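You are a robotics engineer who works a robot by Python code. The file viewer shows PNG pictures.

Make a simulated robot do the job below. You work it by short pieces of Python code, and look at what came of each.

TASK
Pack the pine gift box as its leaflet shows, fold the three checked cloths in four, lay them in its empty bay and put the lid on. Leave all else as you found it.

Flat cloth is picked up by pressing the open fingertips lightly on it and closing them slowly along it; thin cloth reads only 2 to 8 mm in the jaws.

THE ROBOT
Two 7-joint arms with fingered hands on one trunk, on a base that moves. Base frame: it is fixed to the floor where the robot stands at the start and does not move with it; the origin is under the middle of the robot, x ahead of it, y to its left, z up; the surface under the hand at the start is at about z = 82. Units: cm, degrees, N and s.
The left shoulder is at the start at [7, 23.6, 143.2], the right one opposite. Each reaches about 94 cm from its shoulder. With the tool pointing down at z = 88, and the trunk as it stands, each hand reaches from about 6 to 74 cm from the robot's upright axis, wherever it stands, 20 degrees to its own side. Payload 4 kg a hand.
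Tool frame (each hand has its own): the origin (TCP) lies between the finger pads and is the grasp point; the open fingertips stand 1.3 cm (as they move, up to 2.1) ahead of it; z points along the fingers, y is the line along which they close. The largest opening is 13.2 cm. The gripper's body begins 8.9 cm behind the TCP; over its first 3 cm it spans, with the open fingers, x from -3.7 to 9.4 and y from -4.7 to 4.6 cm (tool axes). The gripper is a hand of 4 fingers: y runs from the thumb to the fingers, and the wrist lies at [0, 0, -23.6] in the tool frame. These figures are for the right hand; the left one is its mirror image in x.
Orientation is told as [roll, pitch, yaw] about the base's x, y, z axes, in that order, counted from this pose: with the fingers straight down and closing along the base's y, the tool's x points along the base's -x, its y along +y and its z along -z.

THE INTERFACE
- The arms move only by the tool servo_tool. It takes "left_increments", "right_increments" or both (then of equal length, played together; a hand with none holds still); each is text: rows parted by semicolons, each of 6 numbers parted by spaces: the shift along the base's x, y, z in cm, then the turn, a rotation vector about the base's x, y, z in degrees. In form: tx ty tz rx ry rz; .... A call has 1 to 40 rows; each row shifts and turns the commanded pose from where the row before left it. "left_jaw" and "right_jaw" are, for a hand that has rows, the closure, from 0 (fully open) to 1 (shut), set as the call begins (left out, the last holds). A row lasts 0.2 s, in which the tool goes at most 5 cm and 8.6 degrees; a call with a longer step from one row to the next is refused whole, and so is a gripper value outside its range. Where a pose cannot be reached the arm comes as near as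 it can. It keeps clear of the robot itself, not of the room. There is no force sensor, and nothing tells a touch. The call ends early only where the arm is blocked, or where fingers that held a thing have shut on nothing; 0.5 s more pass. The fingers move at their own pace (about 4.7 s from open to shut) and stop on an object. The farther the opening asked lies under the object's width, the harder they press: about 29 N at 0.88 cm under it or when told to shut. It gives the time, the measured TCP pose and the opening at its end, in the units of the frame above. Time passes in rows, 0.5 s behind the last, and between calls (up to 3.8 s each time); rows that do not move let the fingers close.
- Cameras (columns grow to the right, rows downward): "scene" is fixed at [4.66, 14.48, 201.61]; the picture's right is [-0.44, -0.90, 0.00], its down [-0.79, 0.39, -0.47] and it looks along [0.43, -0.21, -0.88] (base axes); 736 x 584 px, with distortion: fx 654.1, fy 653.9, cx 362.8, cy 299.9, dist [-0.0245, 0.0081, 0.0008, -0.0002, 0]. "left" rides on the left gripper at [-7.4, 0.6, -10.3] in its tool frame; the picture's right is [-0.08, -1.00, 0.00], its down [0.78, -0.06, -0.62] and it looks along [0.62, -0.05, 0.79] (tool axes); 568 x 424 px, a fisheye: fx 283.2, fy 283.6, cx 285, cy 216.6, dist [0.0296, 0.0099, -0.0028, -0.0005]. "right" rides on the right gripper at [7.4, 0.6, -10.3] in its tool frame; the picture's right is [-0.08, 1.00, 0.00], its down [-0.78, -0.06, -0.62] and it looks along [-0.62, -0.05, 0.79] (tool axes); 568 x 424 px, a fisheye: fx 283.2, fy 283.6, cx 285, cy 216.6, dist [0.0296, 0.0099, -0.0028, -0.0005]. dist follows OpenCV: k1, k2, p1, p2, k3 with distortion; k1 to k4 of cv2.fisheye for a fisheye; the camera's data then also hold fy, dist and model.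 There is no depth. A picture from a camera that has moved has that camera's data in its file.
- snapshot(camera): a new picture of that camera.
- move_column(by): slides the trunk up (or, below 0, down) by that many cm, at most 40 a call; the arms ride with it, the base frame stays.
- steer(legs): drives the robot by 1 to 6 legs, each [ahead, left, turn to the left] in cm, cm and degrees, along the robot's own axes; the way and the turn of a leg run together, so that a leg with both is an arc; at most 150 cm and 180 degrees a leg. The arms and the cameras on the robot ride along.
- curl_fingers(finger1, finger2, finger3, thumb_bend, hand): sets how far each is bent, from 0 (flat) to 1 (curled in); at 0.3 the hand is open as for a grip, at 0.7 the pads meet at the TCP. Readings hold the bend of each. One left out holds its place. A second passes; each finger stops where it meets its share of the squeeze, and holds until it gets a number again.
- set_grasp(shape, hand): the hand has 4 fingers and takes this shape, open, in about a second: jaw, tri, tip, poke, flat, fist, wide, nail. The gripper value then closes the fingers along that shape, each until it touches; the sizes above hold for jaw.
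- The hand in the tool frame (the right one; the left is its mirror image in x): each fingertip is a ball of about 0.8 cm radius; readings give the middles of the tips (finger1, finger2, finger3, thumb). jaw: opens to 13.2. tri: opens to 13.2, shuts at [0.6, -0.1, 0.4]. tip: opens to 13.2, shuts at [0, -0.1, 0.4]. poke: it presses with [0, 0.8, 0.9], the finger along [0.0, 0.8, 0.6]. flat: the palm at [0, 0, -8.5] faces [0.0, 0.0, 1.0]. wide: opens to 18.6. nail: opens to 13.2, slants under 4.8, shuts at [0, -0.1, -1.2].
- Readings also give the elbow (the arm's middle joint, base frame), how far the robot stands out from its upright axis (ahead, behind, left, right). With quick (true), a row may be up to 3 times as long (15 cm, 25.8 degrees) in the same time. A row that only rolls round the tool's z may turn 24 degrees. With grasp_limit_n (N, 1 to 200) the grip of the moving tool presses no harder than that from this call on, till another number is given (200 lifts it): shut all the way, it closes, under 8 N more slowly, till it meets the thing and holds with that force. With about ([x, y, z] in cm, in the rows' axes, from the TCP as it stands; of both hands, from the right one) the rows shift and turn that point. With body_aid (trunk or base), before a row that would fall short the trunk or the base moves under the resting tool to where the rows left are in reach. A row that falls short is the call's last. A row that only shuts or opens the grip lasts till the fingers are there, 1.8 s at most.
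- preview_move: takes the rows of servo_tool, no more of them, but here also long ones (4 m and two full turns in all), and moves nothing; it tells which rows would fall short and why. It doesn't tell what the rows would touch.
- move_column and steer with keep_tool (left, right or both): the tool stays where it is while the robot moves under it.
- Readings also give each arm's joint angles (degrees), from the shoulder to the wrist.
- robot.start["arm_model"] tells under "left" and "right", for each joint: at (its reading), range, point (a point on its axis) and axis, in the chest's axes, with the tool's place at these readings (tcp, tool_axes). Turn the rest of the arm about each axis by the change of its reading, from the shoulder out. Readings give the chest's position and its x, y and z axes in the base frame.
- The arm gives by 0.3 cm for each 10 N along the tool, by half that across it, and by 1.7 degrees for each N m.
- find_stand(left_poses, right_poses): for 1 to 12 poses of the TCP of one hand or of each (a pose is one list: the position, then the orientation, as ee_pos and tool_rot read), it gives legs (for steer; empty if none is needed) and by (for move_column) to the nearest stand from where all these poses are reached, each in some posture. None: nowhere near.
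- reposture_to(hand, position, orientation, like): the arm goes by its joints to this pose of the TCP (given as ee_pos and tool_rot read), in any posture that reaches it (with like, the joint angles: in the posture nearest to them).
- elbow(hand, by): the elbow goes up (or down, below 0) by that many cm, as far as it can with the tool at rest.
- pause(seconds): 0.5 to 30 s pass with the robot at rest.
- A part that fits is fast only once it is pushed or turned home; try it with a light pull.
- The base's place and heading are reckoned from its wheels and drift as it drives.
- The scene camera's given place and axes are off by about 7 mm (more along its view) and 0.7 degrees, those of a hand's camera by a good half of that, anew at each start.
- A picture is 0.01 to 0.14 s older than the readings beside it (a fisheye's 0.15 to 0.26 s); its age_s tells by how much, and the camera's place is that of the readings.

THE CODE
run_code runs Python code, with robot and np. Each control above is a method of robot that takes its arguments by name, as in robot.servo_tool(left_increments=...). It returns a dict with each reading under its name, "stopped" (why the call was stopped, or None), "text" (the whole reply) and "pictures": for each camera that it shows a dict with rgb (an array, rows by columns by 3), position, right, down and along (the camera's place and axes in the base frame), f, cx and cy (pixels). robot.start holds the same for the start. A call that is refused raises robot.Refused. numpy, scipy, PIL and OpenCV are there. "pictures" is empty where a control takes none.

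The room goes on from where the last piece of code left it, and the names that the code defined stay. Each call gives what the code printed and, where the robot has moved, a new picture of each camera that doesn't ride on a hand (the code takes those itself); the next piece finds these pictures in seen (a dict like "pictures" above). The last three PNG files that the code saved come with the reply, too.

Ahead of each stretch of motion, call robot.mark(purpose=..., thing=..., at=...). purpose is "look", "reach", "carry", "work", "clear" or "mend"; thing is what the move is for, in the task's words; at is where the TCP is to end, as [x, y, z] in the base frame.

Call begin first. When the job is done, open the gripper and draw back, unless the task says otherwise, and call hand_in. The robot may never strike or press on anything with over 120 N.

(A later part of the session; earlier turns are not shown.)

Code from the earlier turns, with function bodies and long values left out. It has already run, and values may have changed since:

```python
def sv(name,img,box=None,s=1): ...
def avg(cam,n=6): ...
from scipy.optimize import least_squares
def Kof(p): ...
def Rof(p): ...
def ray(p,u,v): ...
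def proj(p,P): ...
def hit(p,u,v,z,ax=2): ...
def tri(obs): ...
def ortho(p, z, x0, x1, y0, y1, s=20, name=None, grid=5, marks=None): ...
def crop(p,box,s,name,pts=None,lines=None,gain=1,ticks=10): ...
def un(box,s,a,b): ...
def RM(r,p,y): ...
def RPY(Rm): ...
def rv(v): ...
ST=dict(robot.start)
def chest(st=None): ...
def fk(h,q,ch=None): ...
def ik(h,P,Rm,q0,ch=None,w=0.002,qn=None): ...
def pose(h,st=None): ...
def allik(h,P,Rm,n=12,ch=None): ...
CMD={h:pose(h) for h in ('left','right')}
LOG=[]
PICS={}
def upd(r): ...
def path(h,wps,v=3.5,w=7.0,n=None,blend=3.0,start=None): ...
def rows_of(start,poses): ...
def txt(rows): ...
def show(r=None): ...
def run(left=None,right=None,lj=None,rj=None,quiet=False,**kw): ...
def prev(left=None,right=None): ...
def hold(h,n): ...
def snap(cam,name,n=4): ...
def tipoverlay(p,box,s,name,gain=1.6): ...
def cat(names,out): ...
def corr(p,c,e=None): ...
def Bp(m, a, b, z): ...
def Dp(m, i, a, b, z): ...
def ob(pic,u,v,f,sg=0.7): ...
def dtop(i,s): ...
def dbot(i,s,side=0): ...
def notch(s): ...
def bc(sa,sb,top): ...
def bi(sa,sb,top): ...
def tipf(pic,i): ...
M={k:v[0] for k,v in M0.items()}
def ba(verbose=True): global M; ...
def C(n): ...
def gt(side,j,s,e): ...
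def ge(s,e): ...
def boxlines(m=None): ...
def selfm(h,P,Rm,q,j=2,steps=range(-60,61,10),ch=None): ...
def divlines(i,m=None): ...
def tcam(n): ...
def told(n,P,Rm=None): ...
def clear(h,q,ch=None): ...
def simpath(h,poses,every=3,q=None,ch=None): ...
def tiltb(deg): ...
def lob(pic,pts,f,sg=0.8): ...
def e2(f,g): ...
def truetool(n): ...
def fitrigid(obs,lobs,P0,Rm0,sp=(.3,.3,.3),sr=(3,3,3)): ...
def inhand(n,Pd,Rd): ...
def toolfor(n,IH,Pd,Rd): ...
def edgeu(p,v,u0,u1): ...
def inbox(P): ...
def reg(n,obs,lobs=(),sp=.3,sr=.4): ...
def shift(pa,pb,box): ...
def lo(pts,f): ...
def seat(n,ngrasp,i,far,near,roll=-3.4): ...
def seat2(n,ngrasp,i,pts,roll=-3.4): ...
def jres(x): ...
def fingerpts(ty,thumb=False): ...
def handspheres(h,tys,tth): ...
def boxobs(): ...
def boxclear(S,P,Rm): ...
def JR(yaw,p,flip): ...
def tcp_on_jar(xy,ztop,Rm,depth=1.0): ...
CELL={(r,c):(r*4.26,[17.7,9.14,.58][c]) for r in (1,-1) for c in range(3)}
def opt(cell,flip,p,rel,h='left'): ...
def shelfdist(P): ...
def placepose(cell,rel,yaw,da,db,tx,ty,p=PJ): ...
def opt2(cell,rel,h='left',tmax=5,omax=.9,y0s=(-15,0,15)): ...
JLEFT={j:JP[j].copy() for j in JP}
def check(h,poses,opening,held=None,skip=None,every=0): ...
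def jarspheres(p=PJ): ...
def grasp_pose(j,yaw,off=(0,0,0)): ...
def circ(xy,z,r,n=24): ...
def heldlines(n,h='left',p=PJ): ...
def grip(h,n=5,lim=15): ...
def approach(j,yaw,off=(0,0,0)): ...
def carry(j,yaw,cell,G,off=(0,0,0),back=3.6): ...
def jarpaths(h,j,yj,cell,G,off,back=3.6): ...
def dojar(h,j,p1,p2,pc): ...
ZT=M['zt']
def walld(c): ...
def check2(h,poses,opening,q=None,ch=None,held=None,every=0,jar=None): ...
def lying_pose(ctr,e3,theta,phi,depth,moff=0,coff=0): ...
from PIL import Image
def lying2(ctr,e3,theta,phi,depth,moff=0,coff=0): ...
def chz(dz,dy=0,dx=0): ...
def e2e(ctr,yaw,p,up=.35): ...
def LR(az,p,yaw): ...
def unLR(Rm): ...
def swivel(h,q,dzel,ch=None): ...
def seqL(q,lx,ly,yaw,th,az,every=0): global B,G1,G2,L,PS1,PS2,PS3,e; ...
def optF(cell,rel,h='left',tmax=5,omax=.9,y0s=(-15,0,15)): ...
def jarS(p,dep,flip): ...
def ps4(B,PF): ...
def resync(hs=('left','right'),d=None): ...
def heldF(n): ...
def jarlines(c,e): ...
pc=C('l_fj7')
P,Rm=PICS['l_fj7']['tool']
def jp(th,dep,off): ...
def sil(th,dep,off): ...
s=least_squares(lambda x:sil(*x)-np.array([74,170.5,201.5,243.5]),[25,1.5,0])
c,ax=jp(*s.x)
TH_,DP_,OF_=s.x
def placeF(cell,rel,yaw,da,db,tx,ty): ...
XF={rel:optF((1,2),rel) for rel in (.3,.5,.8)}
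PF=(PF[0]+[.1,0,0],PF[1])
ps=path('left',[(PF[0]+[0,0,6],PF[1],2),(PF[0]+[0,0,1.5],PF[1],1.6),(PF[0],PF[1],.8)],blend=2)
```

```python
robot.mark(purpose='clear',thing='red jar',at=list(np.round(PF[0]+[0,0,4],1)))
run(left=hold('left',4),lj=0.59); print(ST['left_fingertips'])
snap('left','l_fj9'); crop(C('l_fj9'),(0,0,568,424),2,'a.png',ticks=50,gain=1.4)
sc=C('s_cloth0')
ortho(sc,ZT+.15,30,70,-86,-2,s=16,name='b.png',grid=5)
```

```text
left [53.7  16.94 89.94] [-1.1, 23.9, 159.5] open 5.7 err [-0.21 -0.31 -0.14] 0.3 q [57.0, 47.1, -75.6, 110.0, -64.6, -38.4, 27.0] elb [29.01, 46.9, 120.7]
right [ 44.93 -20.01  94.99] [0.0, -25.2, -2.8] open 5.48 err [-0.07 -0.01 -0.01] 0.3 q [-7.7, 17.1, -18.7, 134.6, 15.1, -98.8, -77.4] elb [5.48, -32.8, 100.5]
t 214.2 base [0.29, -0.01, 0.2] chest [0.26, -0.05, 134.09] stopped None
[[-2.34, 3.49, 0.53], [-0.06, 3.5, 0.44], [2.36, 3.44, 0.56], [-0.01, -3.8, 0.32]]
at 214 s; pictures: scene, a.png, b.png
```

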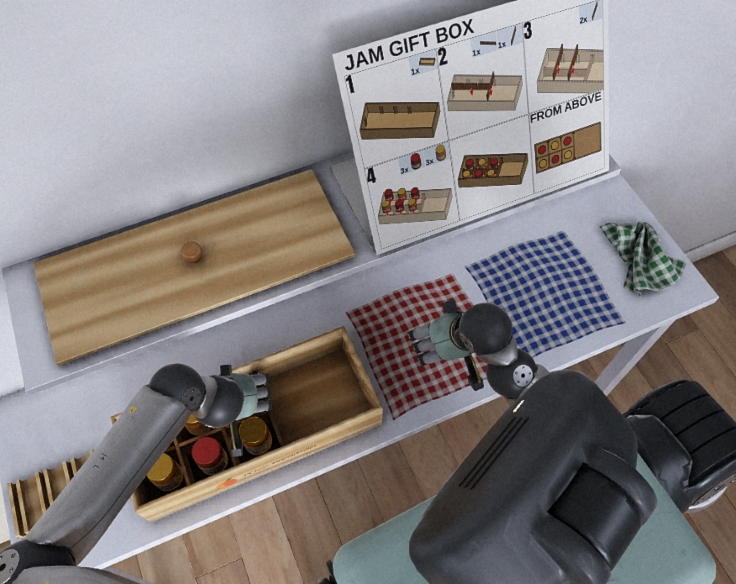

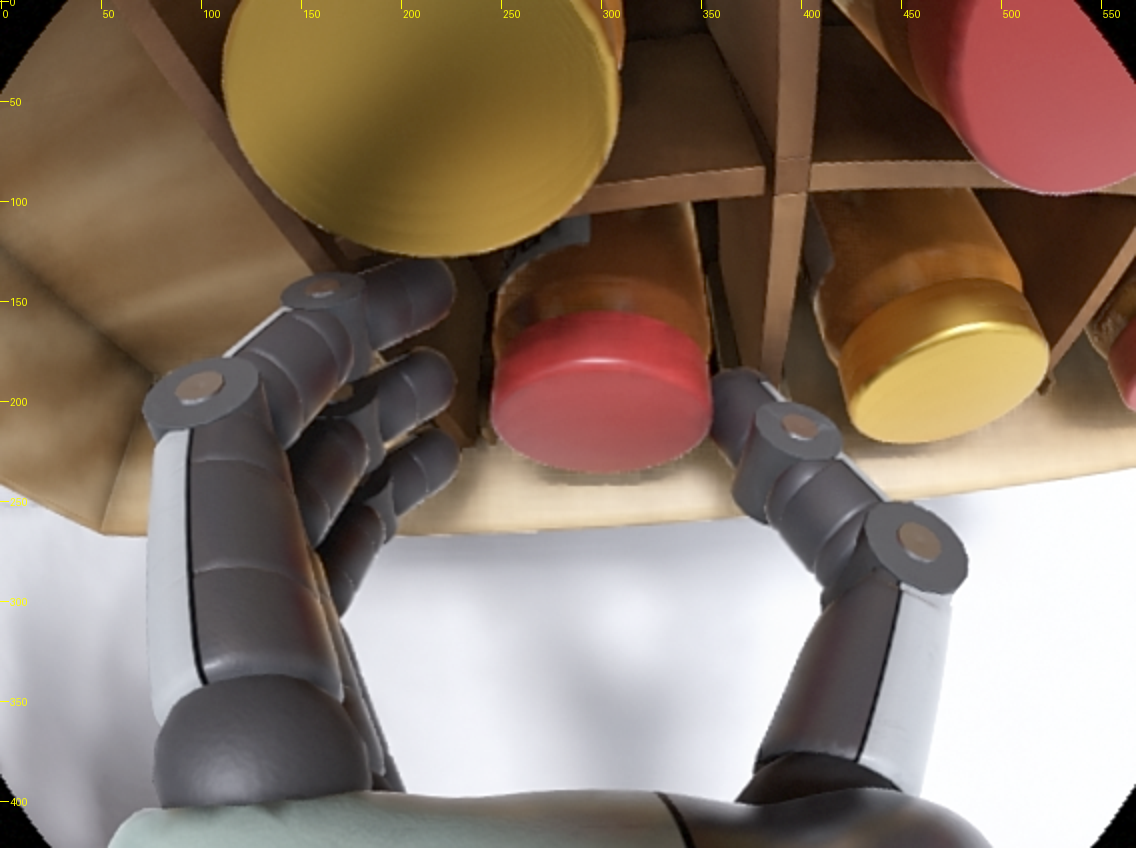

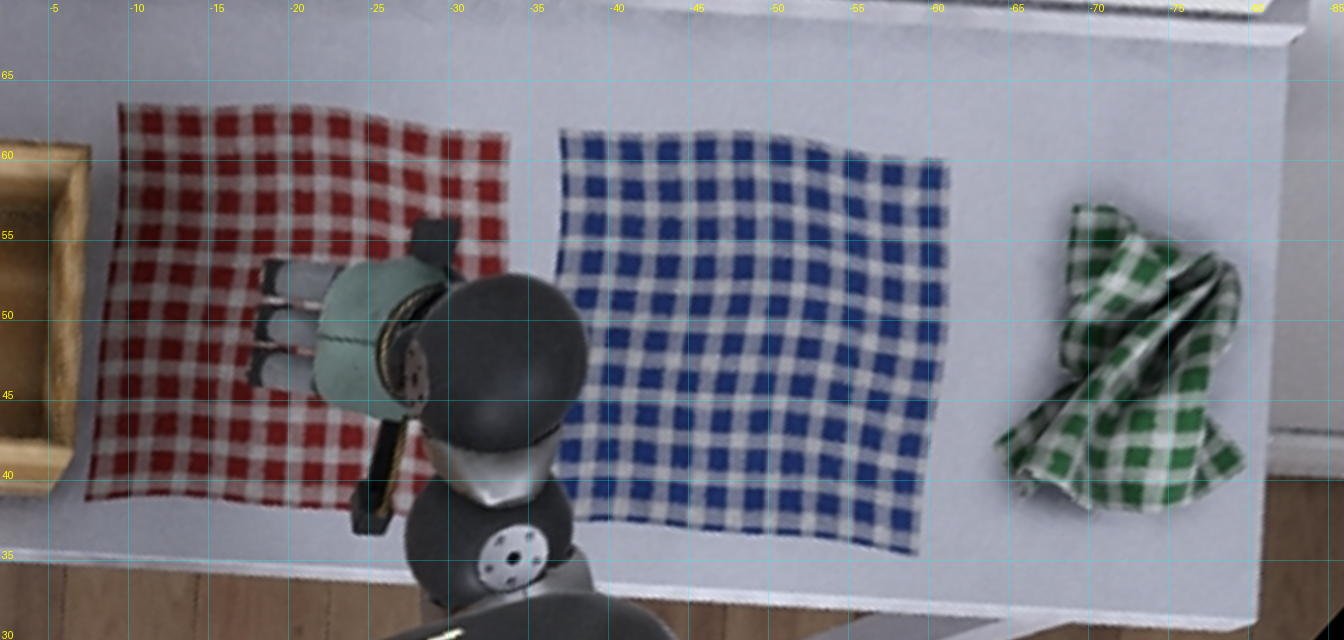

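```python
JLEFT['last']=Bp(M,4.5,.7,0)[:2]
ortho(C(snap('scene','s1') and 's1'),ZT+.15,32,68,-40,-2,s=26,name='b.png',grid=5)
ortho(C('r_cloth0'),ZT+.15,32,68,-40,-2,s=26,name='c.png',grid=5)
qL=np.array(ST['left_joint angles'],float); qR=np.array(ST['right_joint angles'],float)
ex=path('left',[(CMD['left'][0]+[0,-.2,3.5],None,1.5),([50,12,96.5],LR(182,32,-190)),([47,8,96.5],LR(178,30,-183))])
q=check2('left',ex,5.6,every=2)
chR=chz(0,-21)
for h,P,fl in (('left',[62.4,-13,83.6],1),('right',[60.7,-30,83.6],0),('left',[39.5,-12.5,85.5],1),('right',[38,-26.5,85.5],0)):
    Rm=JR(-4,0 if P[0]>50 else 42,fl); print(h,P)
    for q in allik(h,P,Rm,n=8,ch=chR): print('   shelf',clear(h,q,chR))
```

```text
0 [53.91 17.24 90.32] [ 57.  48. -75. 109. -64. -37.  26.] j5 {'shelf': 4.6, 'box': 0.4, 'wall': 19.1, 'table': 5.8, 'lim': 19.9, 'jars': 0.2}
2 [53.79 16.98 92.26] [ 59.  47. -74. 111. -68. -37.  30.] j5 {'shelf': 4.7, 'box': 1.7, 'wall': 19.2, 'table': 7.7, 'lim': 15.9, 'jars': 1.1}
4 [51.83 14.36 95.04] [ 62.  42. -77. 118. -80. -46.  52.] hb1.5-2.3 {'shelf': 7.3, 'box': 4.3, 'wall': 20.8, 'table': 10.3, 'lim': 3.8, 'jars': 3.8}
6 [48.35  9.79 96.43] [  82.   28. -101.  124.  -84.  -44.   90.] hb1.5-2.3 {'shelf': 9.3, 'box': 6.0, 'wall': 23.5, 'table': 11.6, 'lim': 0.0, 'jars': 5.6}
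8 [47.   8.  96.5] [  85.   24. -104.  125.  -84.  -43.   99.] hb1.52.3 {'shelf': 10.3, 'box': 5.3, 'wall': 24.5, 'table': 11.8, 'lim': 0.0, 'jars': 5.9}
{'shelf': (4.6, 0), 'box': (0.4, 0), 'wall': (19.1, 0), 'table': (5.8, 0), 'jars': (0.2, 0), 'ik': (0.0, 8), 'q6': (46, 5), 'lim': (0.0, 5)}
left [62.4, -13, 83.6]
[ 58.   2. -45.  34. -80. -51.  10.] elbow [ 37.55   1.38 117.62]
[ 39.  -7.  -5.  53. -53. -93. -33.] elbow [ 30.8   -2.09 109.18]
   shelf (np.float64(-2.6), 'fa0.5')
   shelf (np.float64(3.7), 'fa0.25')
right [60.7, -30, 83.6]
[ 58.   7. -55.  43. -84. -43.  29.] elbow [ 37.44 -46.16 117.26]
[ 31.  -8.  -5.  64. -37. -98. -41.] elbow [ 27.35 -39.58 106.3 ]
   shelf (np.float64(-4.0), 'fa0.5')
   shelf (np.float64(4.3), 'j6')
left [39.5, -12.5, 85.5]
[  66.   32. -125.  125.  -16.  -84.   43.] elbow [ 34.29  18.36 119.85]
[  -9.   23.  -61.  123.   67.  -54. -100.] elbow [  3.25  13.25 101.25]
   shelf (np.float64(14.3), 'elb')
   shelf (np.float64(24.7), 'hb1.5-2.3')
right [38, -26.5, 85.5]
[  45.   29. -102.  122.  -29.  -96.   42.] elbow [ 28.79 -59.11 110.97]
   shelf (np.float64(16.0), 'elb')
at 214 s; pictures: b.png, c.png
```

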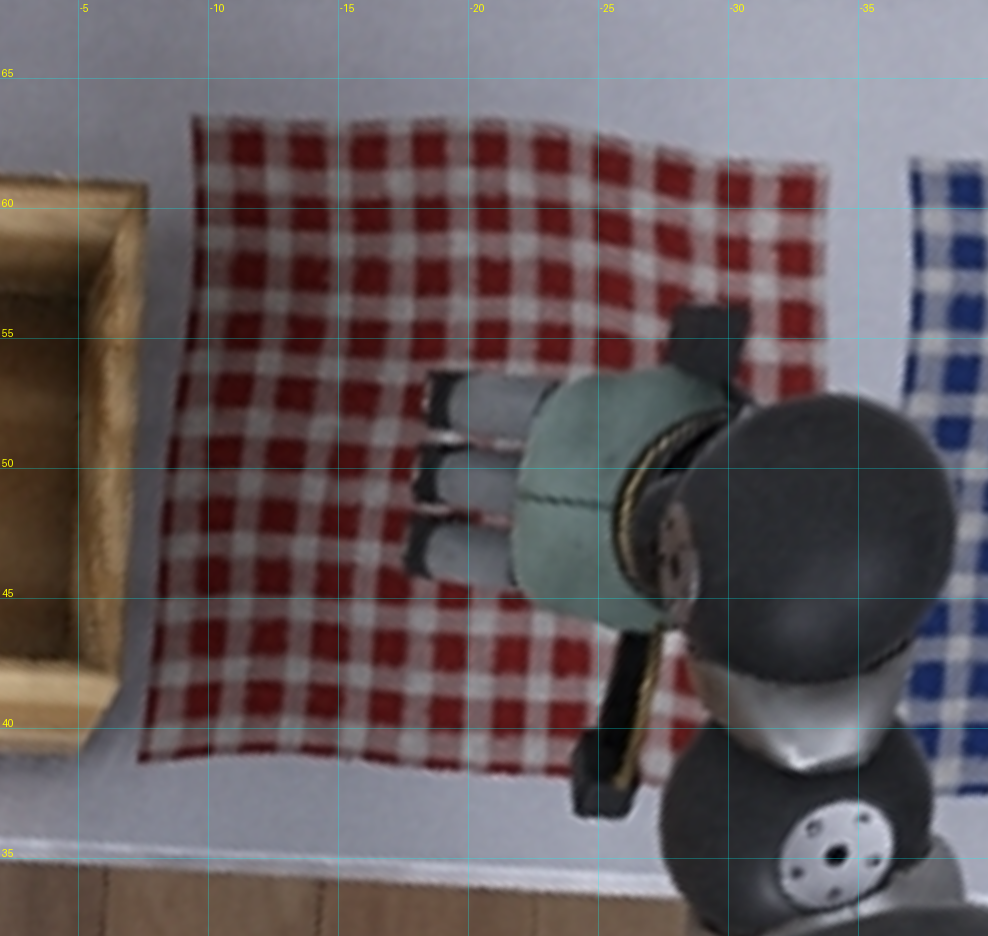

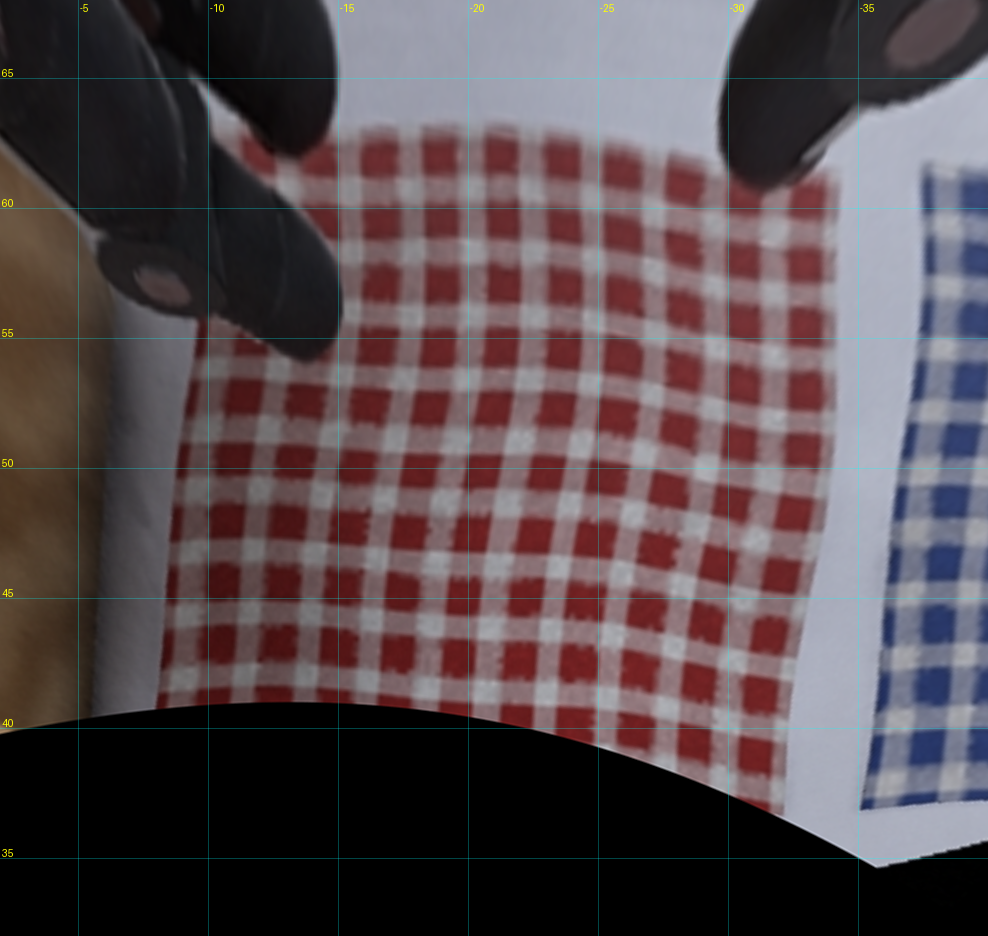

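```python
ex=path('left',[(CMD['left'][0]+[0,-.2,3.5],None,1.5),([51,14.5,96],LR(170,36,-192))])
q=check2('left',ex,5.6,every=2)
for d in (-5,-10,-15,-20):
    q2=swivel('left',q,d); print(d,np.round(q2),fk('left',q2)[2][3],clear('left',q2))
robot.mark(purpose='clear',thing='red jar',at=[51,14.5,96])
run(left=ex)
```

```text
0 [53.91 17.24 90.29] [ 57.  48. -75. 109. -64. -37.  26.] j5 {'shelf': 4.6, 'box': 0.4, 'wall': 19.1, 'table': 5.8, 'lim': 19.9, 'jars': 0.2}
2 [53.86 17.1  92.01] [ 59.  48. -75. 111. -67. -37.  29.] j5 {'shelf': 4.7, 'box': 1.5, 'wall': 19.1, 'table': 7.5, 'lim': 16.7, 'jars': 0.9}
4 [52.69 15.99 94.48] [ 59.  48. -74. 118. -69. -43.  37.] fl {'shelf': 7.3, 'box': 3.6, 'wall': 20.2, 'table': 9.8, 'lim': 15.1, 'jars': 3.1}
6 [51.2  14.67 95.84] [ 57.  48. -75. 125. -70. -53.  46.] hb1.5-2.3 {'shelf': 8.6, 'box': 4.9, 'wall': 21.4, 'table': 11.0, 'lim': 14.5, 'jars': 4.5}
7 [51.  14.5 96. ] [ 57.  48. -75. 125. -70. -54.  48.] hb1.5-2.3 {'shelf': 8.8, 'box': 5.1, 'wall': 21.6, 'table': 11.1, 'lim': 14.2, 'jars': 4.7}
{'shelf': (4.6, 0), 'box': (0.4, 0), 'wall': (19.1, 0), 'table': (5.8, 0), 'jars': (0.2, 0), 'ik': (0.0, 7), 'q6': (54, 7), 'lim': (14.2, 7)}
-5 [ 44.  44. -58. 125. -78. -58.  43.] [ 26.45  45.71 116.02] (np.float64(8.8), 'hb1.5-2.3')
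-10 [ 31.  39. -42. 124. -84. -62.  36.] [ 23.44  43.48 111.07] (np.float64(9.0), 'hb1.5-2.3')
-15 [ 18.  31. -26. 124. -84. -67.  22.] [ 19.07  40.11 106.16] (np.float64(9.5), 'hb1.5-2.3')
-20 [  6.  14.  -8. 124. -84. -76.  -1.] [ 13.7   31.47 100.95] (np.float64(9.8), 'hb1.5-2.3')
left [50.84 14.57 95.72] [-1.4, 35.3, 168.0] open 5.41 err [-0.16  0.07 -0.28] 0.8 q [57.4, 46.5, -75.3, 125.7, -72.8, -54.7, 51.0] elb [29.29, 46.68, 120.69]
right [ 44.95 -19.94  95.  ] [0.0, -25.2, -2.8] open 5.48 err [-0.05  0.06  0.  ] 0.3 q [-7.7, 17.1, -18.7, 134.6, 15.1, -98.8, -77.4] elb [5.48, -32.8, 100.5]
t 216.7 base [0.29, -0.01, 0.2] chest [0.3, 0.04, 134.08] stopped None
at 217 s; pictures: scene
```

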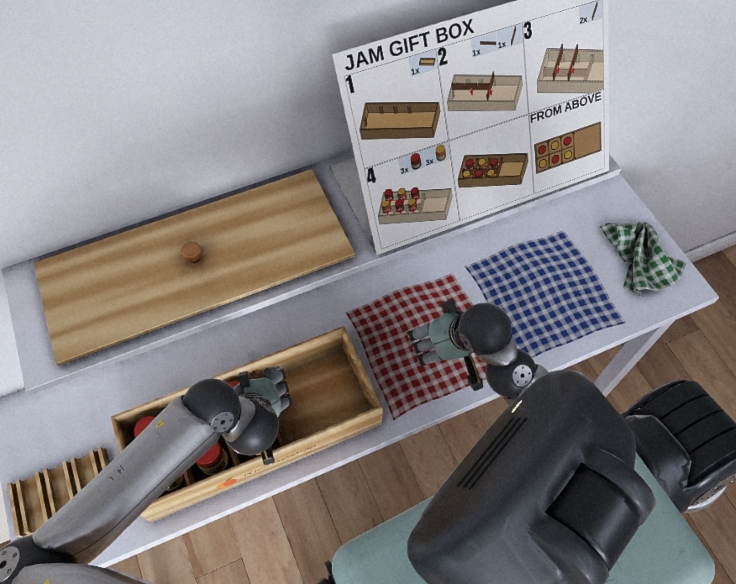

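```python
ZP=ZT+1.25   # TCP height at which the tips touch the bare table
def yawof(u): return np.degrees(np.arctan2(u[1],u[0]))
def fold1_plan(FL,FR,NL,NR,w=4.6,ins=1.0,inm=1.15,press=.1,lean=42,hmax=9.0,flipL=1,over=0.0):
    FL,FR,NL,NR=[np.array(v,float) for v in (FL,FR,NL,NR)]
    u=(FL-FR)/np.linalg.norm(FL-FR); yaw=yawof(u)-90; m=np.array([-u[1],u[0]])   # m: toward the robot
    un=(NL-NR)/np.linalg.norm(NL-NR); yn=yawof(un)-90; mn=np.array([-un[1],un[0]])
    out={}
    for h,c,n_,s,fl in (('left',FL,NL,-1,flipL),('right',FR,NR,1,0)):
        side=(n_-c)/np.linalg.norm(n_-c)
        p0=c+side*inm+s*u*(ins+w/2+.9); p1=p0+s*u*(w-.5)/2
        pe=n_-mn*(inm-over)+s*un*(ins+w/2+.9+(w-.5)/2)
        V=JR(yaw,0,fl); z0=ZP-press
        Re=JR(yn,lean,fl); ze=ZT+.9+.8+2.3*np.sin(np.radians(lean))
        E=np.r_[pe,ze]-Re@[0,0,.45]
        mid=lambda t:p1+(pe-p1)*t
        out[h]=dict(P0=(np.r_[p0,z0],V),P1=(np.r_[p1,z0],V),
            carry=[(np.r_[mid(.05),ZP+1.8],JR(yaw,6,fl),1.2),(np.r_[mid(.25),ZP+hmax*.6],JR(yaw,26,fl),2.0),(np.r_[mid(.52),ZP+hmax],JR((yaw+yn)/2,36,fl),2.0),(np.r_[mid(.8),ZP+hmax*.62],JR(yn,lean,fl),2.0),(E,Re,1.5)],
            pre=[(np.r_[p0+m*4.5,ZP+6.5],JR(yaw,30,fl)),(np.r_[p0+m*.5,ZP+2],JR(yaw,7,fl),2.5),(np.r_[p0,ZP+1.0],V,1.2)])
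    return out
RED=dict(FL=(63.5,-9.4),FR=(61.6,-33.9),NL=(38.7,-7.3),NR=(36.8,-31.8))
F=fold1_plan(**RED)
for dze in (-12,-20):
  print('=====',dze)
  for h in ('left','right'):
    q=np.array(ST[h+'_joint angles'],float)
    if h=='left': q=swivel(h,q,dze)
    st=(CMD[h][0]+[0,-21,0],CMD[h][1]); f=F[h]
    print(h,'in'); q=check2(h,path(h,f['pre']+[f['P0']],start=st),4.6,q=q,ch=chR); print(np.round(q),fk(h,q,chR)[2][3])
    q=check2(h,path(h,[f['P1']]+f['carry'],start=f['P0']),.6,q=q,ch=chR); print(np.round(q),fk(h,q,chR)[2][3])
```

```text
===== -12
left in
{'shelf': (-3.8, 5), 'box': (1.0, 2), 'wall': (7.3, 10), 'table': (-0.2, 10), 'jars': (17.6, 0), 'ik': (0.0, 10), 'q6': (64, 3), 'lim': (0.0, 0)}
[ 60.   3. -55.  35. -80. -43.  15.] [ 38.     1.46 118.48]
{'shelf': (-3.8, 4), 'box': (2.4, 15), 'wall': (7.3, 0), 'table': (-0.1, 0), 'jars': (22.8, 13), 'ik': (0.1, 19), 'q6': (70, 13), 'lim': (0.0, 3)}
[  84.  -14. -147.  121.  -84.  -61.  153.] [ 39.69  -7.89 128.28]
right in
{'shelf': (1.3, 7), 'box': (17.2, 7), 'wall': (7.5, 12), 'table': (-0.2, 12), 'jars': (38.0, 7), 'ik': (0.0, 12), 'lim': (11.0, 0)}
[ 29.  -8. -15.  68.   6. -97. -74.] [ 26.19 -39.35 105.52]
{'shelf': (1.7, 5), 'box': (15.0, 17), 'wall': (7.5, 0), 'table': (-0.1, 0), 'jars': (35.4, 11), 'ik': (0.0, 19), 'q6': (97, 3), 'lim': (15.1, 0)}
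[  56.   25. -120.  121.   11.  -96.   20.] [ 32.95 -56.93 114.27]
===== -20
left in
{'shelf': (1.3, 5), 'box': (1.0, 2), 'wall': (7.3, 10), 'table': (-0.2, 10), 'jars': (17.6, 0), 'ik': (0.0, 10), 'q6': (94, 8), 'lim': (1.8, 0)}
[ 39.  -7.  -6.  51. -58. -92. -28.] [ 31.17  -2.02 109.52]
{'shelf': (1.6, 5), 'box': (2.4, 15), 'wall': (7.3, 0), 'table': (-0.1, 0), 'jars': (22.8, 13), 'ik': (0.0, 19), 'q6': (94, 4), 'lim': (14.9, 3)}
[  60.   31. -115.  125.  -36.  -86.   54.] [ 32.98  18.07 117.3 ]
right in
{'shelf': (1.3, 7), 'box': (17.2, 7), 'wall': (7.5, 12), 'table': (-0.2, 12), 'jars': (38.0, 7), 'ik': (0.0, 12), 'lim': (11.0, 0)}
[ 29.  -8. -15.  68.   6. -97. -74.] [ 26.19 -39.35 105.52]
{'shelf': (1.7, 5), 'box': (15.0, 17), 'wall': (7.5, 0), 'table': (-0.1, 0), 'jars': (35.4, 11), 'ik': (0.0, 19), 'q6': (97, 3), 'lim': (15.1, 0)}
[  56.   25. -120.  121.   11.  -96.   20.] [ 32.95 -56.93 114.27]
at 217 s; pictures: none, as the robot has not moved
```

```python
def shoulder(h,ch=None):
    c,Cx=ch or chest(); return c+Cx@np.array([6.7,23.5 if h=='left' else -23.5,0])
def azS(h,P,ch=None,k=1.0):
    d=shoulder(h,ch)[:2]-np.array(P)[:2]; return 180+k*(np.degrees(np.arctan2(d[1],d[0]))%360-180)
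def lowest(h,Rm,op=.5):
    ty=op/2+.8; tips=np.array([[-2.3,ty,.5],[0,ty,.5],[2.3,ty,.5],[0,-ty-.15,.4]]); return -(tips@Rm.T)[:,2].min()+.8
def fold1_plan(FL,FR,NL,NR,w=4.6,ins=1.0,inm=1.15,press=.1,lean=42,hmax=9.0,flipL=1,over=0.0,ch=None,k=1.0,gap=.7):
    FL,FR,NL,NR=[np.array(v,float) for v in (FL,FR,NL,NR)]
    u=(FL-FR)/np.linalg.norm(FL-FR); yaw=yawof(u)-90; m=np.array([-u[1],u[0]])   # m: toward the robot
    un=(NL-NR)/np.linalg.norm(NL-NR); yn=yawof(un)-90; mn=np.array([-un[1],un[0]])
    out={}
    for h,c,n_,s,fl in (('left',FL,NL,-1,flipL),('right',FR,NR,1,0)):
        side=(n_-c)/np.linalg.norm(n_-c)
        p0=c+side*inm+s*u*(ins+w/2+.9); p1=p0+s*u*(w-.5)/2
        pe=n_-mn*(inm-over)+s*un*(ins+w/2+.9+(w-.5)/2)
        O=lambda P,p,y:LR(azS(h,P,ch,k),p,y-180*fl)
        V=O(p0,0,yaw); z0=ZP-press
        Re=O(pe,lean,yn); E=np.r_[pe-(Re@[0,0,.45])[:2],ZT+gap+lowest(h,Re)]
        mid=lambda t:p1+(pe-p1)*t
        W=lambda p,z,l,y,v:(np.r_[p,z],O(p,l,y),v)
        out[h]=dict(P0=(np.r_[p0,z0],V),P1=(np.r_[p1,z0],V),
            carry=[W(mid(.05),ZP+1.8,8,yaw,1.2),W(mid(.25),ZP+hmax*.6,28,yaw,2.0),W(mid(.52),ZP+hmax,38,(yaw+yn)/2,2.0),W(mid(.8),ZP+hmax*.62,lean,yn,2.0),(E,Re,1.5)],
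            pre=[W(p0+m*4.5,ZP+6.5,33,yaw,3.5),W(p0+m*.7,ZP+1.9,10,yaw,2.5),(np.r_[p0,ZP+1.0],V,1.2)])
    return out
def elbs(h,poses,q,ch=None):
    out=[]
    for P,Rm in poses: q,_=ik(h,P,Rm,q,ch); out.append(fk(h,q,ch)[2][3][2])
    return np.round(out[::3])
for k in (.7,1.0,1.3):
  print('=====',k); F=fold1_plan(**RED,ch=chR,k=k)
  for h in ('left','right'):
    q=np.array(ST[h+'_joint angles'],float)
    if h=='left': q=swivel(h,q,-21)
    st=(CMD[h][0]+[0,-21,0],CMD[h][1]); f=F[h]
    print(h,'in'); q=check2(h,path(h,f['pre']+[f['P0']],start=st),4.6,q=q,ch=chR); print(np.round(q),fk(h,q,chR)[2][3])
    q=check2(h,path(h,[f['P1']]+f['carry'],start=f['P0']),.6,q=q,ch=chR); print(np.round(q),fk(h,q,chR)[2][3])
```

```text
===== 0.7
left in
{'shelf': (1.9, 6), 'box': (0.8, 3), 'wall': (7.3, 11), 'table': (-0.2, 11), 'jars': (17.6, 0), 'ik': (0.0, 11), 'q6': (95, 10), 'lim': (14.8, 0)}
[ 36.  -8.  -6.  56. -45. -94. -40.] [ 29.68  -2.64 108.26]
{'shelf': (2.1, 4), 'box': (1.7, 15), 'wall': (7.3, 0), 'table': (-0.1, 0), 'jars': (22.1, 13), 'ik': (0.0, 19), 'q6': (94, 3), 'lim': (14.5, 2)}
[ 24.  44. -95. 126.  46. -62. -43.] [ 17.76  24.38 109.48]
right in
{'shelf': (1.9, 7), 'box': (17.5, 8), 'wall': (7.5, 12), 'table': (-0.2, 12), 'jars': (38.4, 7), 'ik': (0.0, 12), 'lim': (11.0, 0)}
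[ 29.  -8. -16.  67.  10. -97. -78.] [ 26.24 -39.31 105.56]
{'shelf': (2.1, 4), 'box': (15.8, 3), 'wall': (7.5, 0), 'table': (-0.1, 0), 'jars': (36.5, 10), 'ik': (0.0, 19), 'q6': (97, 1), 'lim': (15.1, 0)}
[-12.  29. -56. 125.  37. -55. -61.] [  2.36 -59.24 102.64]
===== 1.0
left in
{'shelf': (1.9, 6), 'box': (0.5, 5), 'wall': (7.3, 11), 'table': (-0.2, 11), 'jars': (17.6, 0), 'ik': (0.0, 11), 'q6': (95, 10), 'lim': (14.3, 0)}
[ 36.  -8.  -6.  56. -45. -94. -41.] [ 29.64  -2.65 108.22]
{'shelf': (2.1, 4), 'box': (1.4, 16), 'wall': (7.3, 0), 'table': (-0.1, 0), 'jars': (21.8, 13), 'ik': (0.0, 19), 'q6': (94, 3), 'lim': (14.4, 2)}
[-11.  39. -49. 127.  13. -53. -45.] [  3.56  22.18 105.7 ]
right in
{'shelf': (1.8, 7), 'box': (17.5, 10), 'wall': (7.5, 12), 'table': (-0.2, 12), 'jars': (38.5, 8), 'ik': (0.0, 12), 'lim': (11.0, 0)}
[ 29.  -8. -16.  67.  11. -97. -79.] [ 26.26 -39.29 105.59]
{'shelf': (2.0, 5), 'box': (15.9, 3), 'wall': (7.5, 0), 'table': (-0.1, 0), 'jars': (36.8, 3), 'ik': (0.0, 19), 'q6': (97, 1), 'lim': (15.0, 1)}
[-34.  -2. -16. 126.  -7. -53. -69.] [-10.17 -42.97 103.72]
===== 1.3
left in
{'shelf': (1.9, 6), 'box': (0.3, 5), 'wall': (7.3, 11), 'table': (-0.2, 11), 'jars': (17.6, 0), 'ik': (0.0, 11), 'q6': (95, 10), 'lim': (13.9, 0)}
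[ 36.  -8.  -6.  56. -45. -94. -41.] [ 29.62  -2.66 108.21]
{'shelf': (2.0, 5), 'box': (1.1, 16), 'wall': (7.3, 0), 'table': (-0.1, 0), 'jars': (21.6, 13), 'ik': (0.0, 19), 'q6': (94, 3), 'lim': (14.2, 2)}
[-27.  16. -16. 126. -22. -51. -48.] [ -5.95  10.99 102.9 ]
right in
{'shelf': (1.8, 7), 'box': (17.5, 10), 'wall': (7.5, 12), 'table': (-0.2, 12), 'jars': (38.6, 8), 'ik': (0.0, 12), 'lim': (11.0, 0)}
[ 29.  -8. -17.  67.  13. -97. -80.] [ 26.29 -39.26 105.61]
{'shelf': (1.9, 5), 'box': (15.9, 3), 'wall': (7.5, 0), 'table': (-0.1, 0), 'jars': (36.9, 3), 'ik': (0.0, 19), 'q6': (97, 1), 'lim': (0.0, 11)}
[-33. -22.   6. 124. -42. -58. -65.] [ -7.88 -31.85 105.28]
at 217 s; pictures: none, as the robot has not moved
```

```python
robot.mark(purpose='reach',thing='red checked cloth',at=[62.4,-13.6,83.5])
r=upd(robot.elbow(hand='left',by=-21)); LOG.append(r['text']); show()
b0=np.array(ST['robot x, y, heading']); pre={h:pose(h) for h in CMD}
if not r['stopped']:
    r=upd(robot.steer(legs=[[0,-21,0]])); LOG.append(r['text']); print(r['text'][:300])
    b1=np.array(ST['robot x, y, heading']); T=rv([0,0,b1[2]-b0[2]])
    for h in CMD: CMD[h]=(T@(CMD[h][0]-[b0[0],b0[1],0])+[b1[0],b1[1],0],T@CMD[h][1])
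    show()
```

```text
left [50.93 14.61 95.7 ] [-1.6, 35.6, 167.7] open 5.41 err [-0.07  0.11 -0.3 ] 0.5 q [39.0, 41.4, -52.1, 124.8, -83.8, -59.9, 44.2] elb [25.79, 44.68, 113.72]
right [ 44.93 -19.94  94.97] [0.0, -25.2, -2.8] open 5.48 err [-0.07  0.06 -0.03] 0.3 q [-7.6, 17.1, -18.6, 134.6, 15.1, -99.0, -77.4] elb [5.48, -32.8, 100.43]
t 217.9 base [0.29, -0.01, 0.2] chest [0.29, 0.03, 134.0] stopped None
clock: 220.1
left_ee_pos: [51.01, -6.38, 95.73]
left_tool_rot: [-1.7, 35.7, 167.5]
left_opening: 5.41
left_shape: jaw
left_bend: [0.53, 0.54, 0.54, 0.54]
left_fingertips: [[-2.34, 3.49, 0.53], [-0.06, 3.5, 0.44], [2.36, 3.44, 0.56], [-0.03, -3.69, 0.39]]
left_joint angles: [39.1, 41.4, -52.2, 124.9,
left [51.01 -6.38 95.73] [-1.7, 35.7, 167.5] open 5.41 err [ 0.3  -0.15 -0.27] 0.5 q [39.1, 41.4, -52.2, 124.9, -83.9, -60.0, 44.5] elb [26.0, 23.89, 113.8]
right [ 45.04 -40.94  94.97] [0.0, -25.2, -2.9] open 5.48 err [ 0.45 -0.23 -0.03] 0.4 q [-7.6, 17.1, -18.6, 134.7, 15.1, -99.0, -77.5] elb [5.59, -53.6, 100.39]
t 220.1 base [-0.05, -20.56, 0.0] chest [0.4, -20.9, 134.0] stopped None
at 220 s; pictures: scene
```

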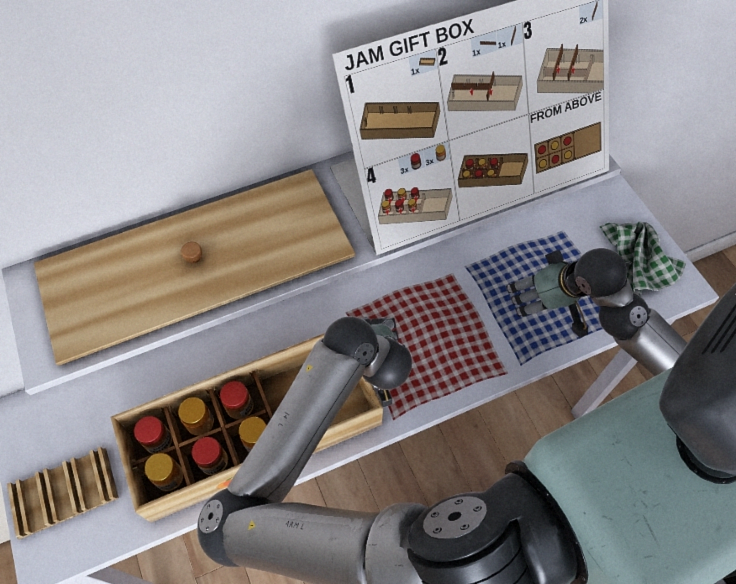

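```python
CMD['left']=(pose('left')[0]+[.08,-.1,.28],rv([0,0,-.1])@LR(170,36,-192)); CMD['right']=(pose('right')[0]+[.06,-.05,.02],JR(-3.1,25,0))
snap('scene','s2'); snap('left','l2'); snap('right','r2')
ims=[ortho(C(n),ZT+.15,32,68,-64,0,s=15,name='t%d.png'%i,grid=5) for i,n in enumerate(('s2','l2','r2'))]
I=Image.new('RGB',(960,1620))
for i in range(3): I.paste(Image.open('t%d.png'%i),(0,540*i))
I.save('a.png')
F=fold1_plan(**RED,k=.9)
q0=np.array(ST['left_joint angles'],float)
for P,az,p in (([53,-11,94],145,42),([54,-12,92.5],150,45),([55,-13,92],150,40)):
    w1=(np.array(P,float),LR(az,p,-184)); print('---',P,az,p)
    q=check2('left',path('left',[w1]),5.4); print(np.round(q),fk('left',q)[2][3])
    q=swivel('left',q,-14); print(np.round(q),fk('left',q)[2][3])
    f=F['left']; q=check2('left',path('left',f['pre']+[f['P0']],start=w1),4.6,q=q); print(np.round(q),fk('left',q)[2][3])
```

```text
--- [53, -11, 94] 145 42
{'shelf': (7.9, 0), 'box': (1.3, 4), 'wall': (17.9, 6), 'table': (9.3, 6), 'jars': (17.4, 0), 'ik': (0.0, 6), 'q6': (59, 0), 'lim': (4.1, 0)}
[ 27.  46. -47. 119. -46. -43.  19.] [ 20.66  26.06 112.36]
[  3.  -1.   7. 117. -79. -64. -15.] [11.77  2.35 99.52]
{'shelf': (1.9, 5), 'box': (0.6, 4), 'wall': (7.3, 10), 'table': (-0.2, 10), 'jars': (19.0, 0), 'ik': (0.0, 10), 'q6': (94, 9), 'lim': (3.4, 0)}
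[ 38.  -7.  -5.  54. -54. -93. -32.] [ 30.61  -2.27 108.81]
--- [54, -12, 92.5] 150 45
{'shelf': (8.0, 0), 'box': (0.9, 3), 'wall': (16.9, 5), 'table': (7.9, 5), 'jars': (17.5, 0), 'ik': (0.0, 5), 'q6': (59, 0), 'lim': (5.5, 0)}
[ 27.  46. -54. 118. -31. -47.   9.] [ 20.45  25.71 111.85]
[ -4.  -0.   0. 117. -51. -63. -39.] [ 7.82  2.28 99.21]
{'shelf': (1.9, 5), 'box': (0.6, 4), 'wall': (7.3, 10), 'table': (-0.2, 10), 'jars': (19.6, 0), 'ik': (0.0, 10), 'q6': (96, 9), 'lim': (14.6, 9)}
[ 34.  -8.  -7.  59. -35. -95. -49.] [ 28.83  -2.9  107.38]
--- [55, -13, 92] 150 40
{'shelf': (7.6, 4), 'box': (1.2, 2), 'wall': (15.7, 5), 'table': (7.5, 5), 'jars': (17.5, 0), 'ik': (0.0, 5), 'q6': (59, 0), 'lim': (4.6, 0)}
[ 31.  41. -52. 114. -46. -49.  18.] [ 23.28  23.2  111.27]
[  0.  -2.  -2. 113. -52. -69. -37.] [10.27  1.4  99.37]
{'shelf': (1.8, 4), 'box': (0.7, 3), 'wall': (7.3, 9), 'table': (-0.2, 9), 'jars': (20.5, 0), 'ik': (0.0, 9), 'q6': (95, 9), 'lim': (14.6, 8)}
[ 35.  -8.  -6.  58. -39. -95. -45.] [ 29.14  -2.81 107.62]
at 220 s; pictures: t1.png, t2.png, a.png
```

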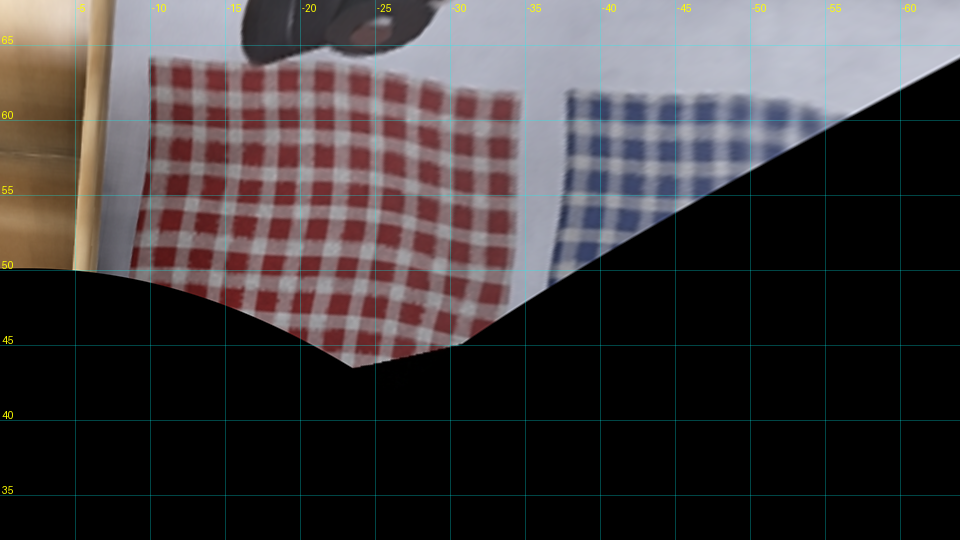

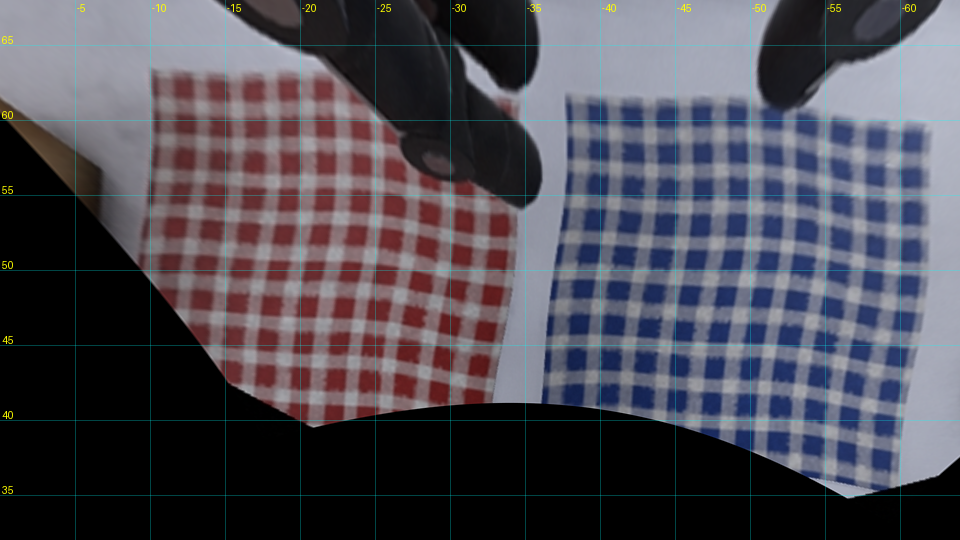

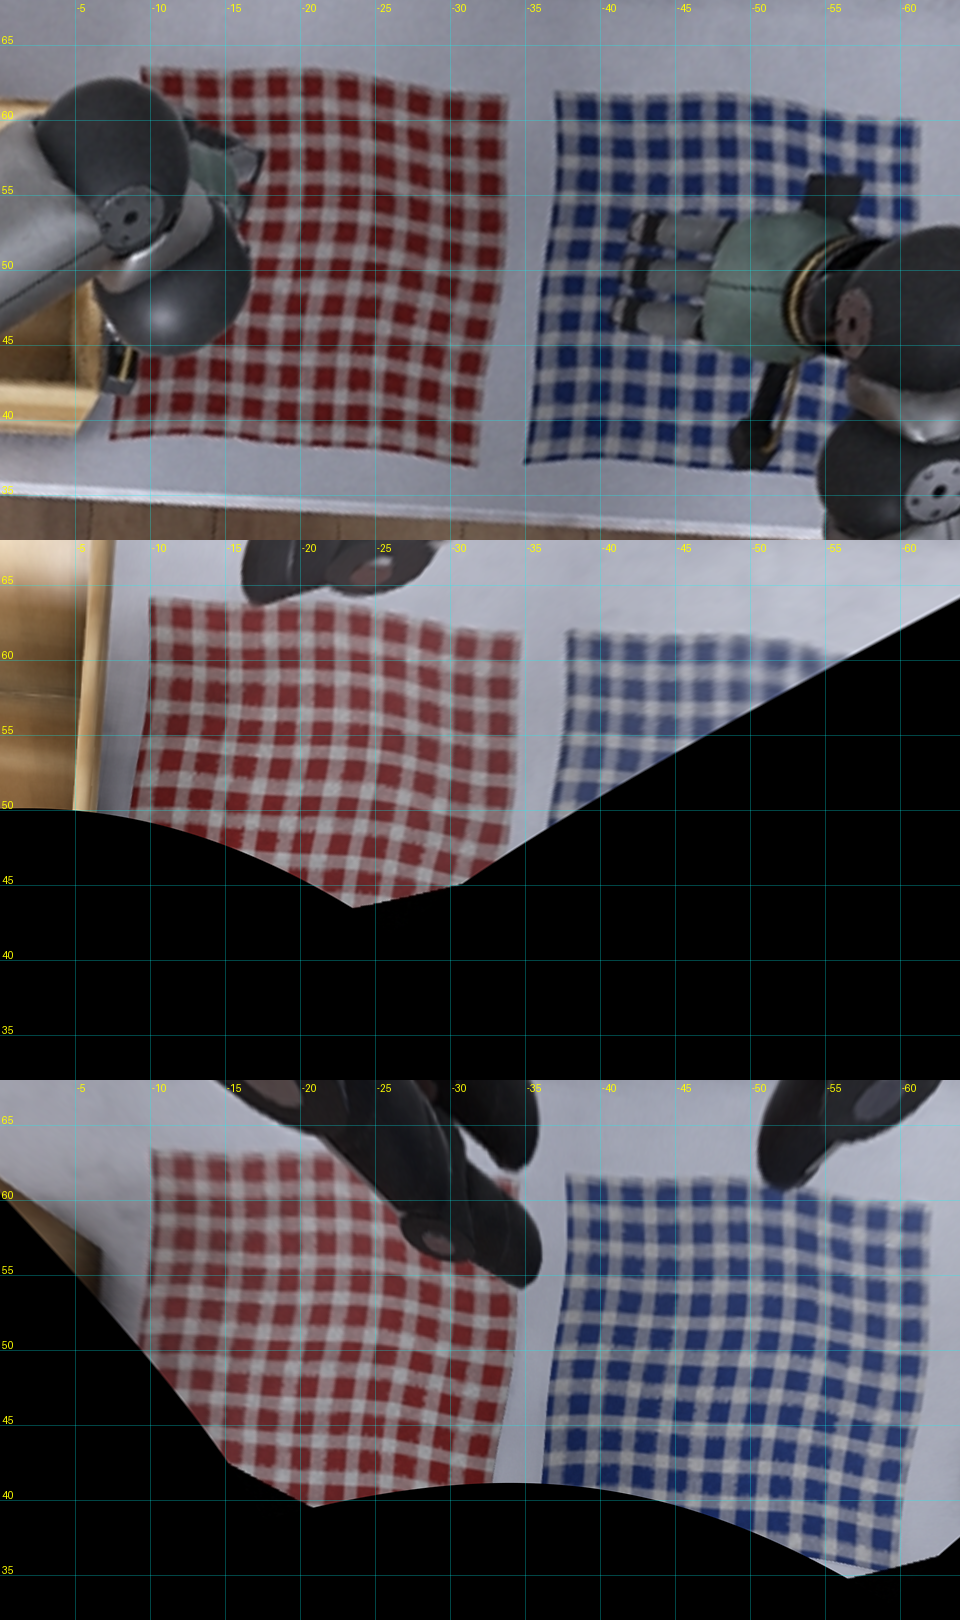

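```python
M0=dict(M); M['by']=M0['by']-.4
RED=dict(FL=(63.9,-10.0),FR=(61.5,-34.5),NL=(38.9,-7.9),NR=(36.7,-32.5))
F=fold1_plan(**RED,k=.9)
w1=(np.array([54.5,-13.5,93.]),LR(152,44,-184))
pl=path('left',[([52.5,-10,95.5],LR(160,40,-188)),w1]); check2('left',pl,5.4)
pr=path('right',[([53,-33,92],LR(195,36,-4))],n=len(pl)); check2('right',pr,5.4)
run(left=pl,right=pr,lj=.65,rj=.65,grasp_limit_n=15)
r=upd(robot.elbow(hand='left',by=-12)); LOG.append(r['text']); show()
for h in ('left','right'):
    f=F[h]; q=check2(h,path(h,f['pre']+[f['P0']]),4.6); print(np.round(q),fk(h,q)[2][3])
```

```text
{'shelf': (7.9, 0), 'box': (2.0, 3), 'wall': (16.3, 5), 'table': (8.5, 5), 'jars': (17.6, 0), 'ik': (0.0, 5), 'q6': (59, 1), 'lim': (4.5, 0)}
{'shelf': (7.5, 5), 'box': (21.5, 5), 'wall': (16.2, 5), 'table': (7.8, 5), 'jars': (42.5, 5), 'ik': (0.0, 5), 'q6': (98, 0), 'lim': (10.8, 0)}
left [ 54.44 -13.27  92.68] [21.3, 39.0, -176.0] open 4.62 err [-0.06  0.23 -0.32] 0.5 q [30.1, 42.7, -55.6, 117.6, -35.1, -52.0, 12.3] elb [22.31, 24.5, 111.31]
right [ 52.95 -32.82  92.03] [13.2, -34.0, -8.0] open 4.64 err [-0.05  0.18  0.03] 0.3 q [-6.8, -1.8, -15.0, 121.0, 13.9, -78.2, -87.1] elb [6.0, -42.38, 99.21]
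t 221.7 base [-0.05, -20.55, 0.0] chest [0.4, -20.7, 133.98] stopped None
left [ 54.4  -13.39  92.69] [21.3, 39.0, -176.2] open 4.66 err [-0.1   0.11 -0.31] 0.4 q [-0.9, 7.5, -10.2, 116.8, -43.9, -64.6, -32.7] elb [9.7, 6.81, 99.49]
right [ 52.91 -32.88  92.08] [13.2, -34.0, -8.0] open 4.64 err [-0.09  0.12  0.08] 0.3 q [-6.8, -1.9, -14.9, 121.0, 13.9, -78.2, -87.1] elb [6.0, -42.38, 99.21]
t 223.4 base [-0.05, -20.54, 0.0] chest [0.33, -20.83, 134.02] stopped None
{'shelf': (1.9, 5), 'box': (0.8, 4), 'wall': (6.9, 10), 'table': (-0.2, 10), 'jars': (21.2, 0), 'ik': (0.0, 10), 'q6': (95, 8), 'lim': (14.5, 9)}
[ 36.  -8.  -7.  56. -40. -94. -46.] [ 29.66  -2.87 108.17]
{'shelf': (1.8, 4), 'box': (17.7, 5), 'wall': (7.4, 9), 'table': (-0.2, 9), 'jars': (39.0, 4), 'ik': (0.0, 9), 'q6': (98, 9), 'lim': (16.0, 9)}
[ 29.  -7. -17.  68.  15. -98. -81.] [ 26.21 -39.41 105.39]
at 223 s; pictures: scene
```

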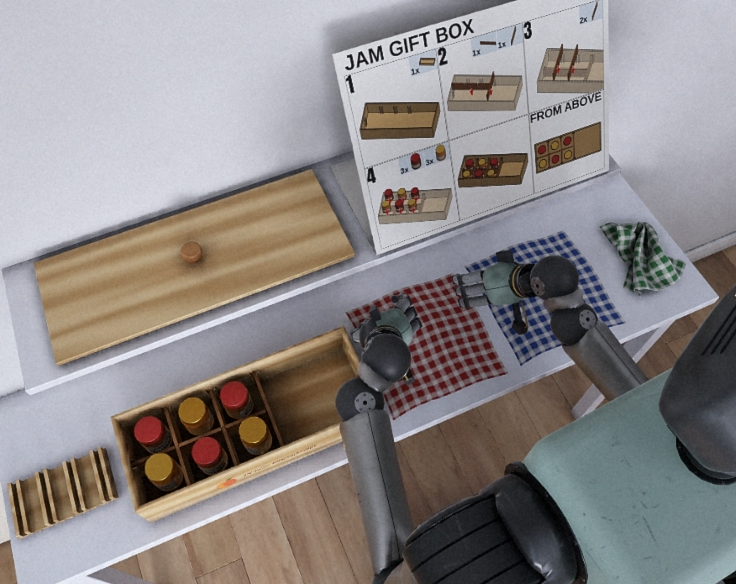

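```python
def both(wl,wr,**kw):
    n=max(len(path('left',wl,**kw)),len(path('right',wr,**kw)))
    return path('left',wl,n=n,**kw),path('right',wr,n=n,**kw)
def safe_run(pl,pr,cut,op=4.6,**kw):
    """play in two calls, and go on only if the elbows are where the model has them"""
    run(left=pl[:cut] if pl else None,right=pr[:cut] if pr else None,quiet=True,**kw)
    if ST['stopped']: return show()
    for h,ps in (('left',pl),('right',pr)):
        if ps:
            q=np.array(ST[h+'_joint angles'],float)
            for P,Rm in ps[cut:]:
                q,_=ik(h,P,Rm,q)
                if clear(h,q)[0]<.8: print('halt',h,clear(h,q)); return show()
    run(left=pl[cut:] if pl else None,right=pr[cut:] if pr else None)
pl,pr=both(F['left']['pre'],F['right']['pre'])
safe_run(pl,pr,4)
snap('left','l3'); snap('right','r3')
def tipsw(h): P,Rm=pose(h); return np.array(ST[h+'_fingertips'])@Rm.T+P
def foot(h): t=tipsw(h); t[:,2]=ZT+.15; return t
def two(nl,nr,name='a.png',s=1.5,gain=1.2,pts=None):
    crop(C(nl),(0,0,568,424),s,'t0.png',ticks=50,gain=gain,pts=pts and foot('left')); crop(C(nr),(0,0,568,424),s,'t1.png',ticks=50,gain=gain,pts=pts and foot('right'))
    a,b=Image.open('t0.png'),Image.open('t1.png'); I=Image.new('RGB',(a.width*2,a.height)); I.paste(a,(0,0)); I.paste(b,(a.width,0)); I.save(name)
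    import os; os.remove('t0.png'); os.remove('t1.png')
two('l3','r3',pts=True); print(tipsw('left'),tipsw('right'))
```

```text
left [ 62.29 -13.86  84.22] [-0.5, -0.4, 174.3] open 4.66 err [-0.05  0.22 -0.29] 0.6 q [35.3, -9.2, -5.6, 58.9, -42.1, -97.0, -43.9] elb [29.4, -3.1, 107.91]
right [ 60.76 -30.06  84.52] [0.4, -0.3, -5.1] open 4.64 err [-0.    0.17  0.01] 0.7 q [27.8, -6.5, -16.8, 72.0, 13.8, -100.1, -80.5] elb [25.79, -39.5, 104.99]
t 227.5 base [-0.05, -20.55, 0.0] chest [0.62, -20.78, 134.0] stopped None
[[ 59.74 -16.67  83.7 ]
 [ 62.02 -16.91  83.72]
 [ 64.25 -17.14  83.69]
 [ 62.63 -10.56  83.89]] [[ 58.74 -26.69  84.05]
 [ 60.98 -27.01  84.12]
 [ 63.26 -27.22  84.  ]
 [ 60.46 -33.18  84.23]]
at 228 s; pictures: scene, a.png
```

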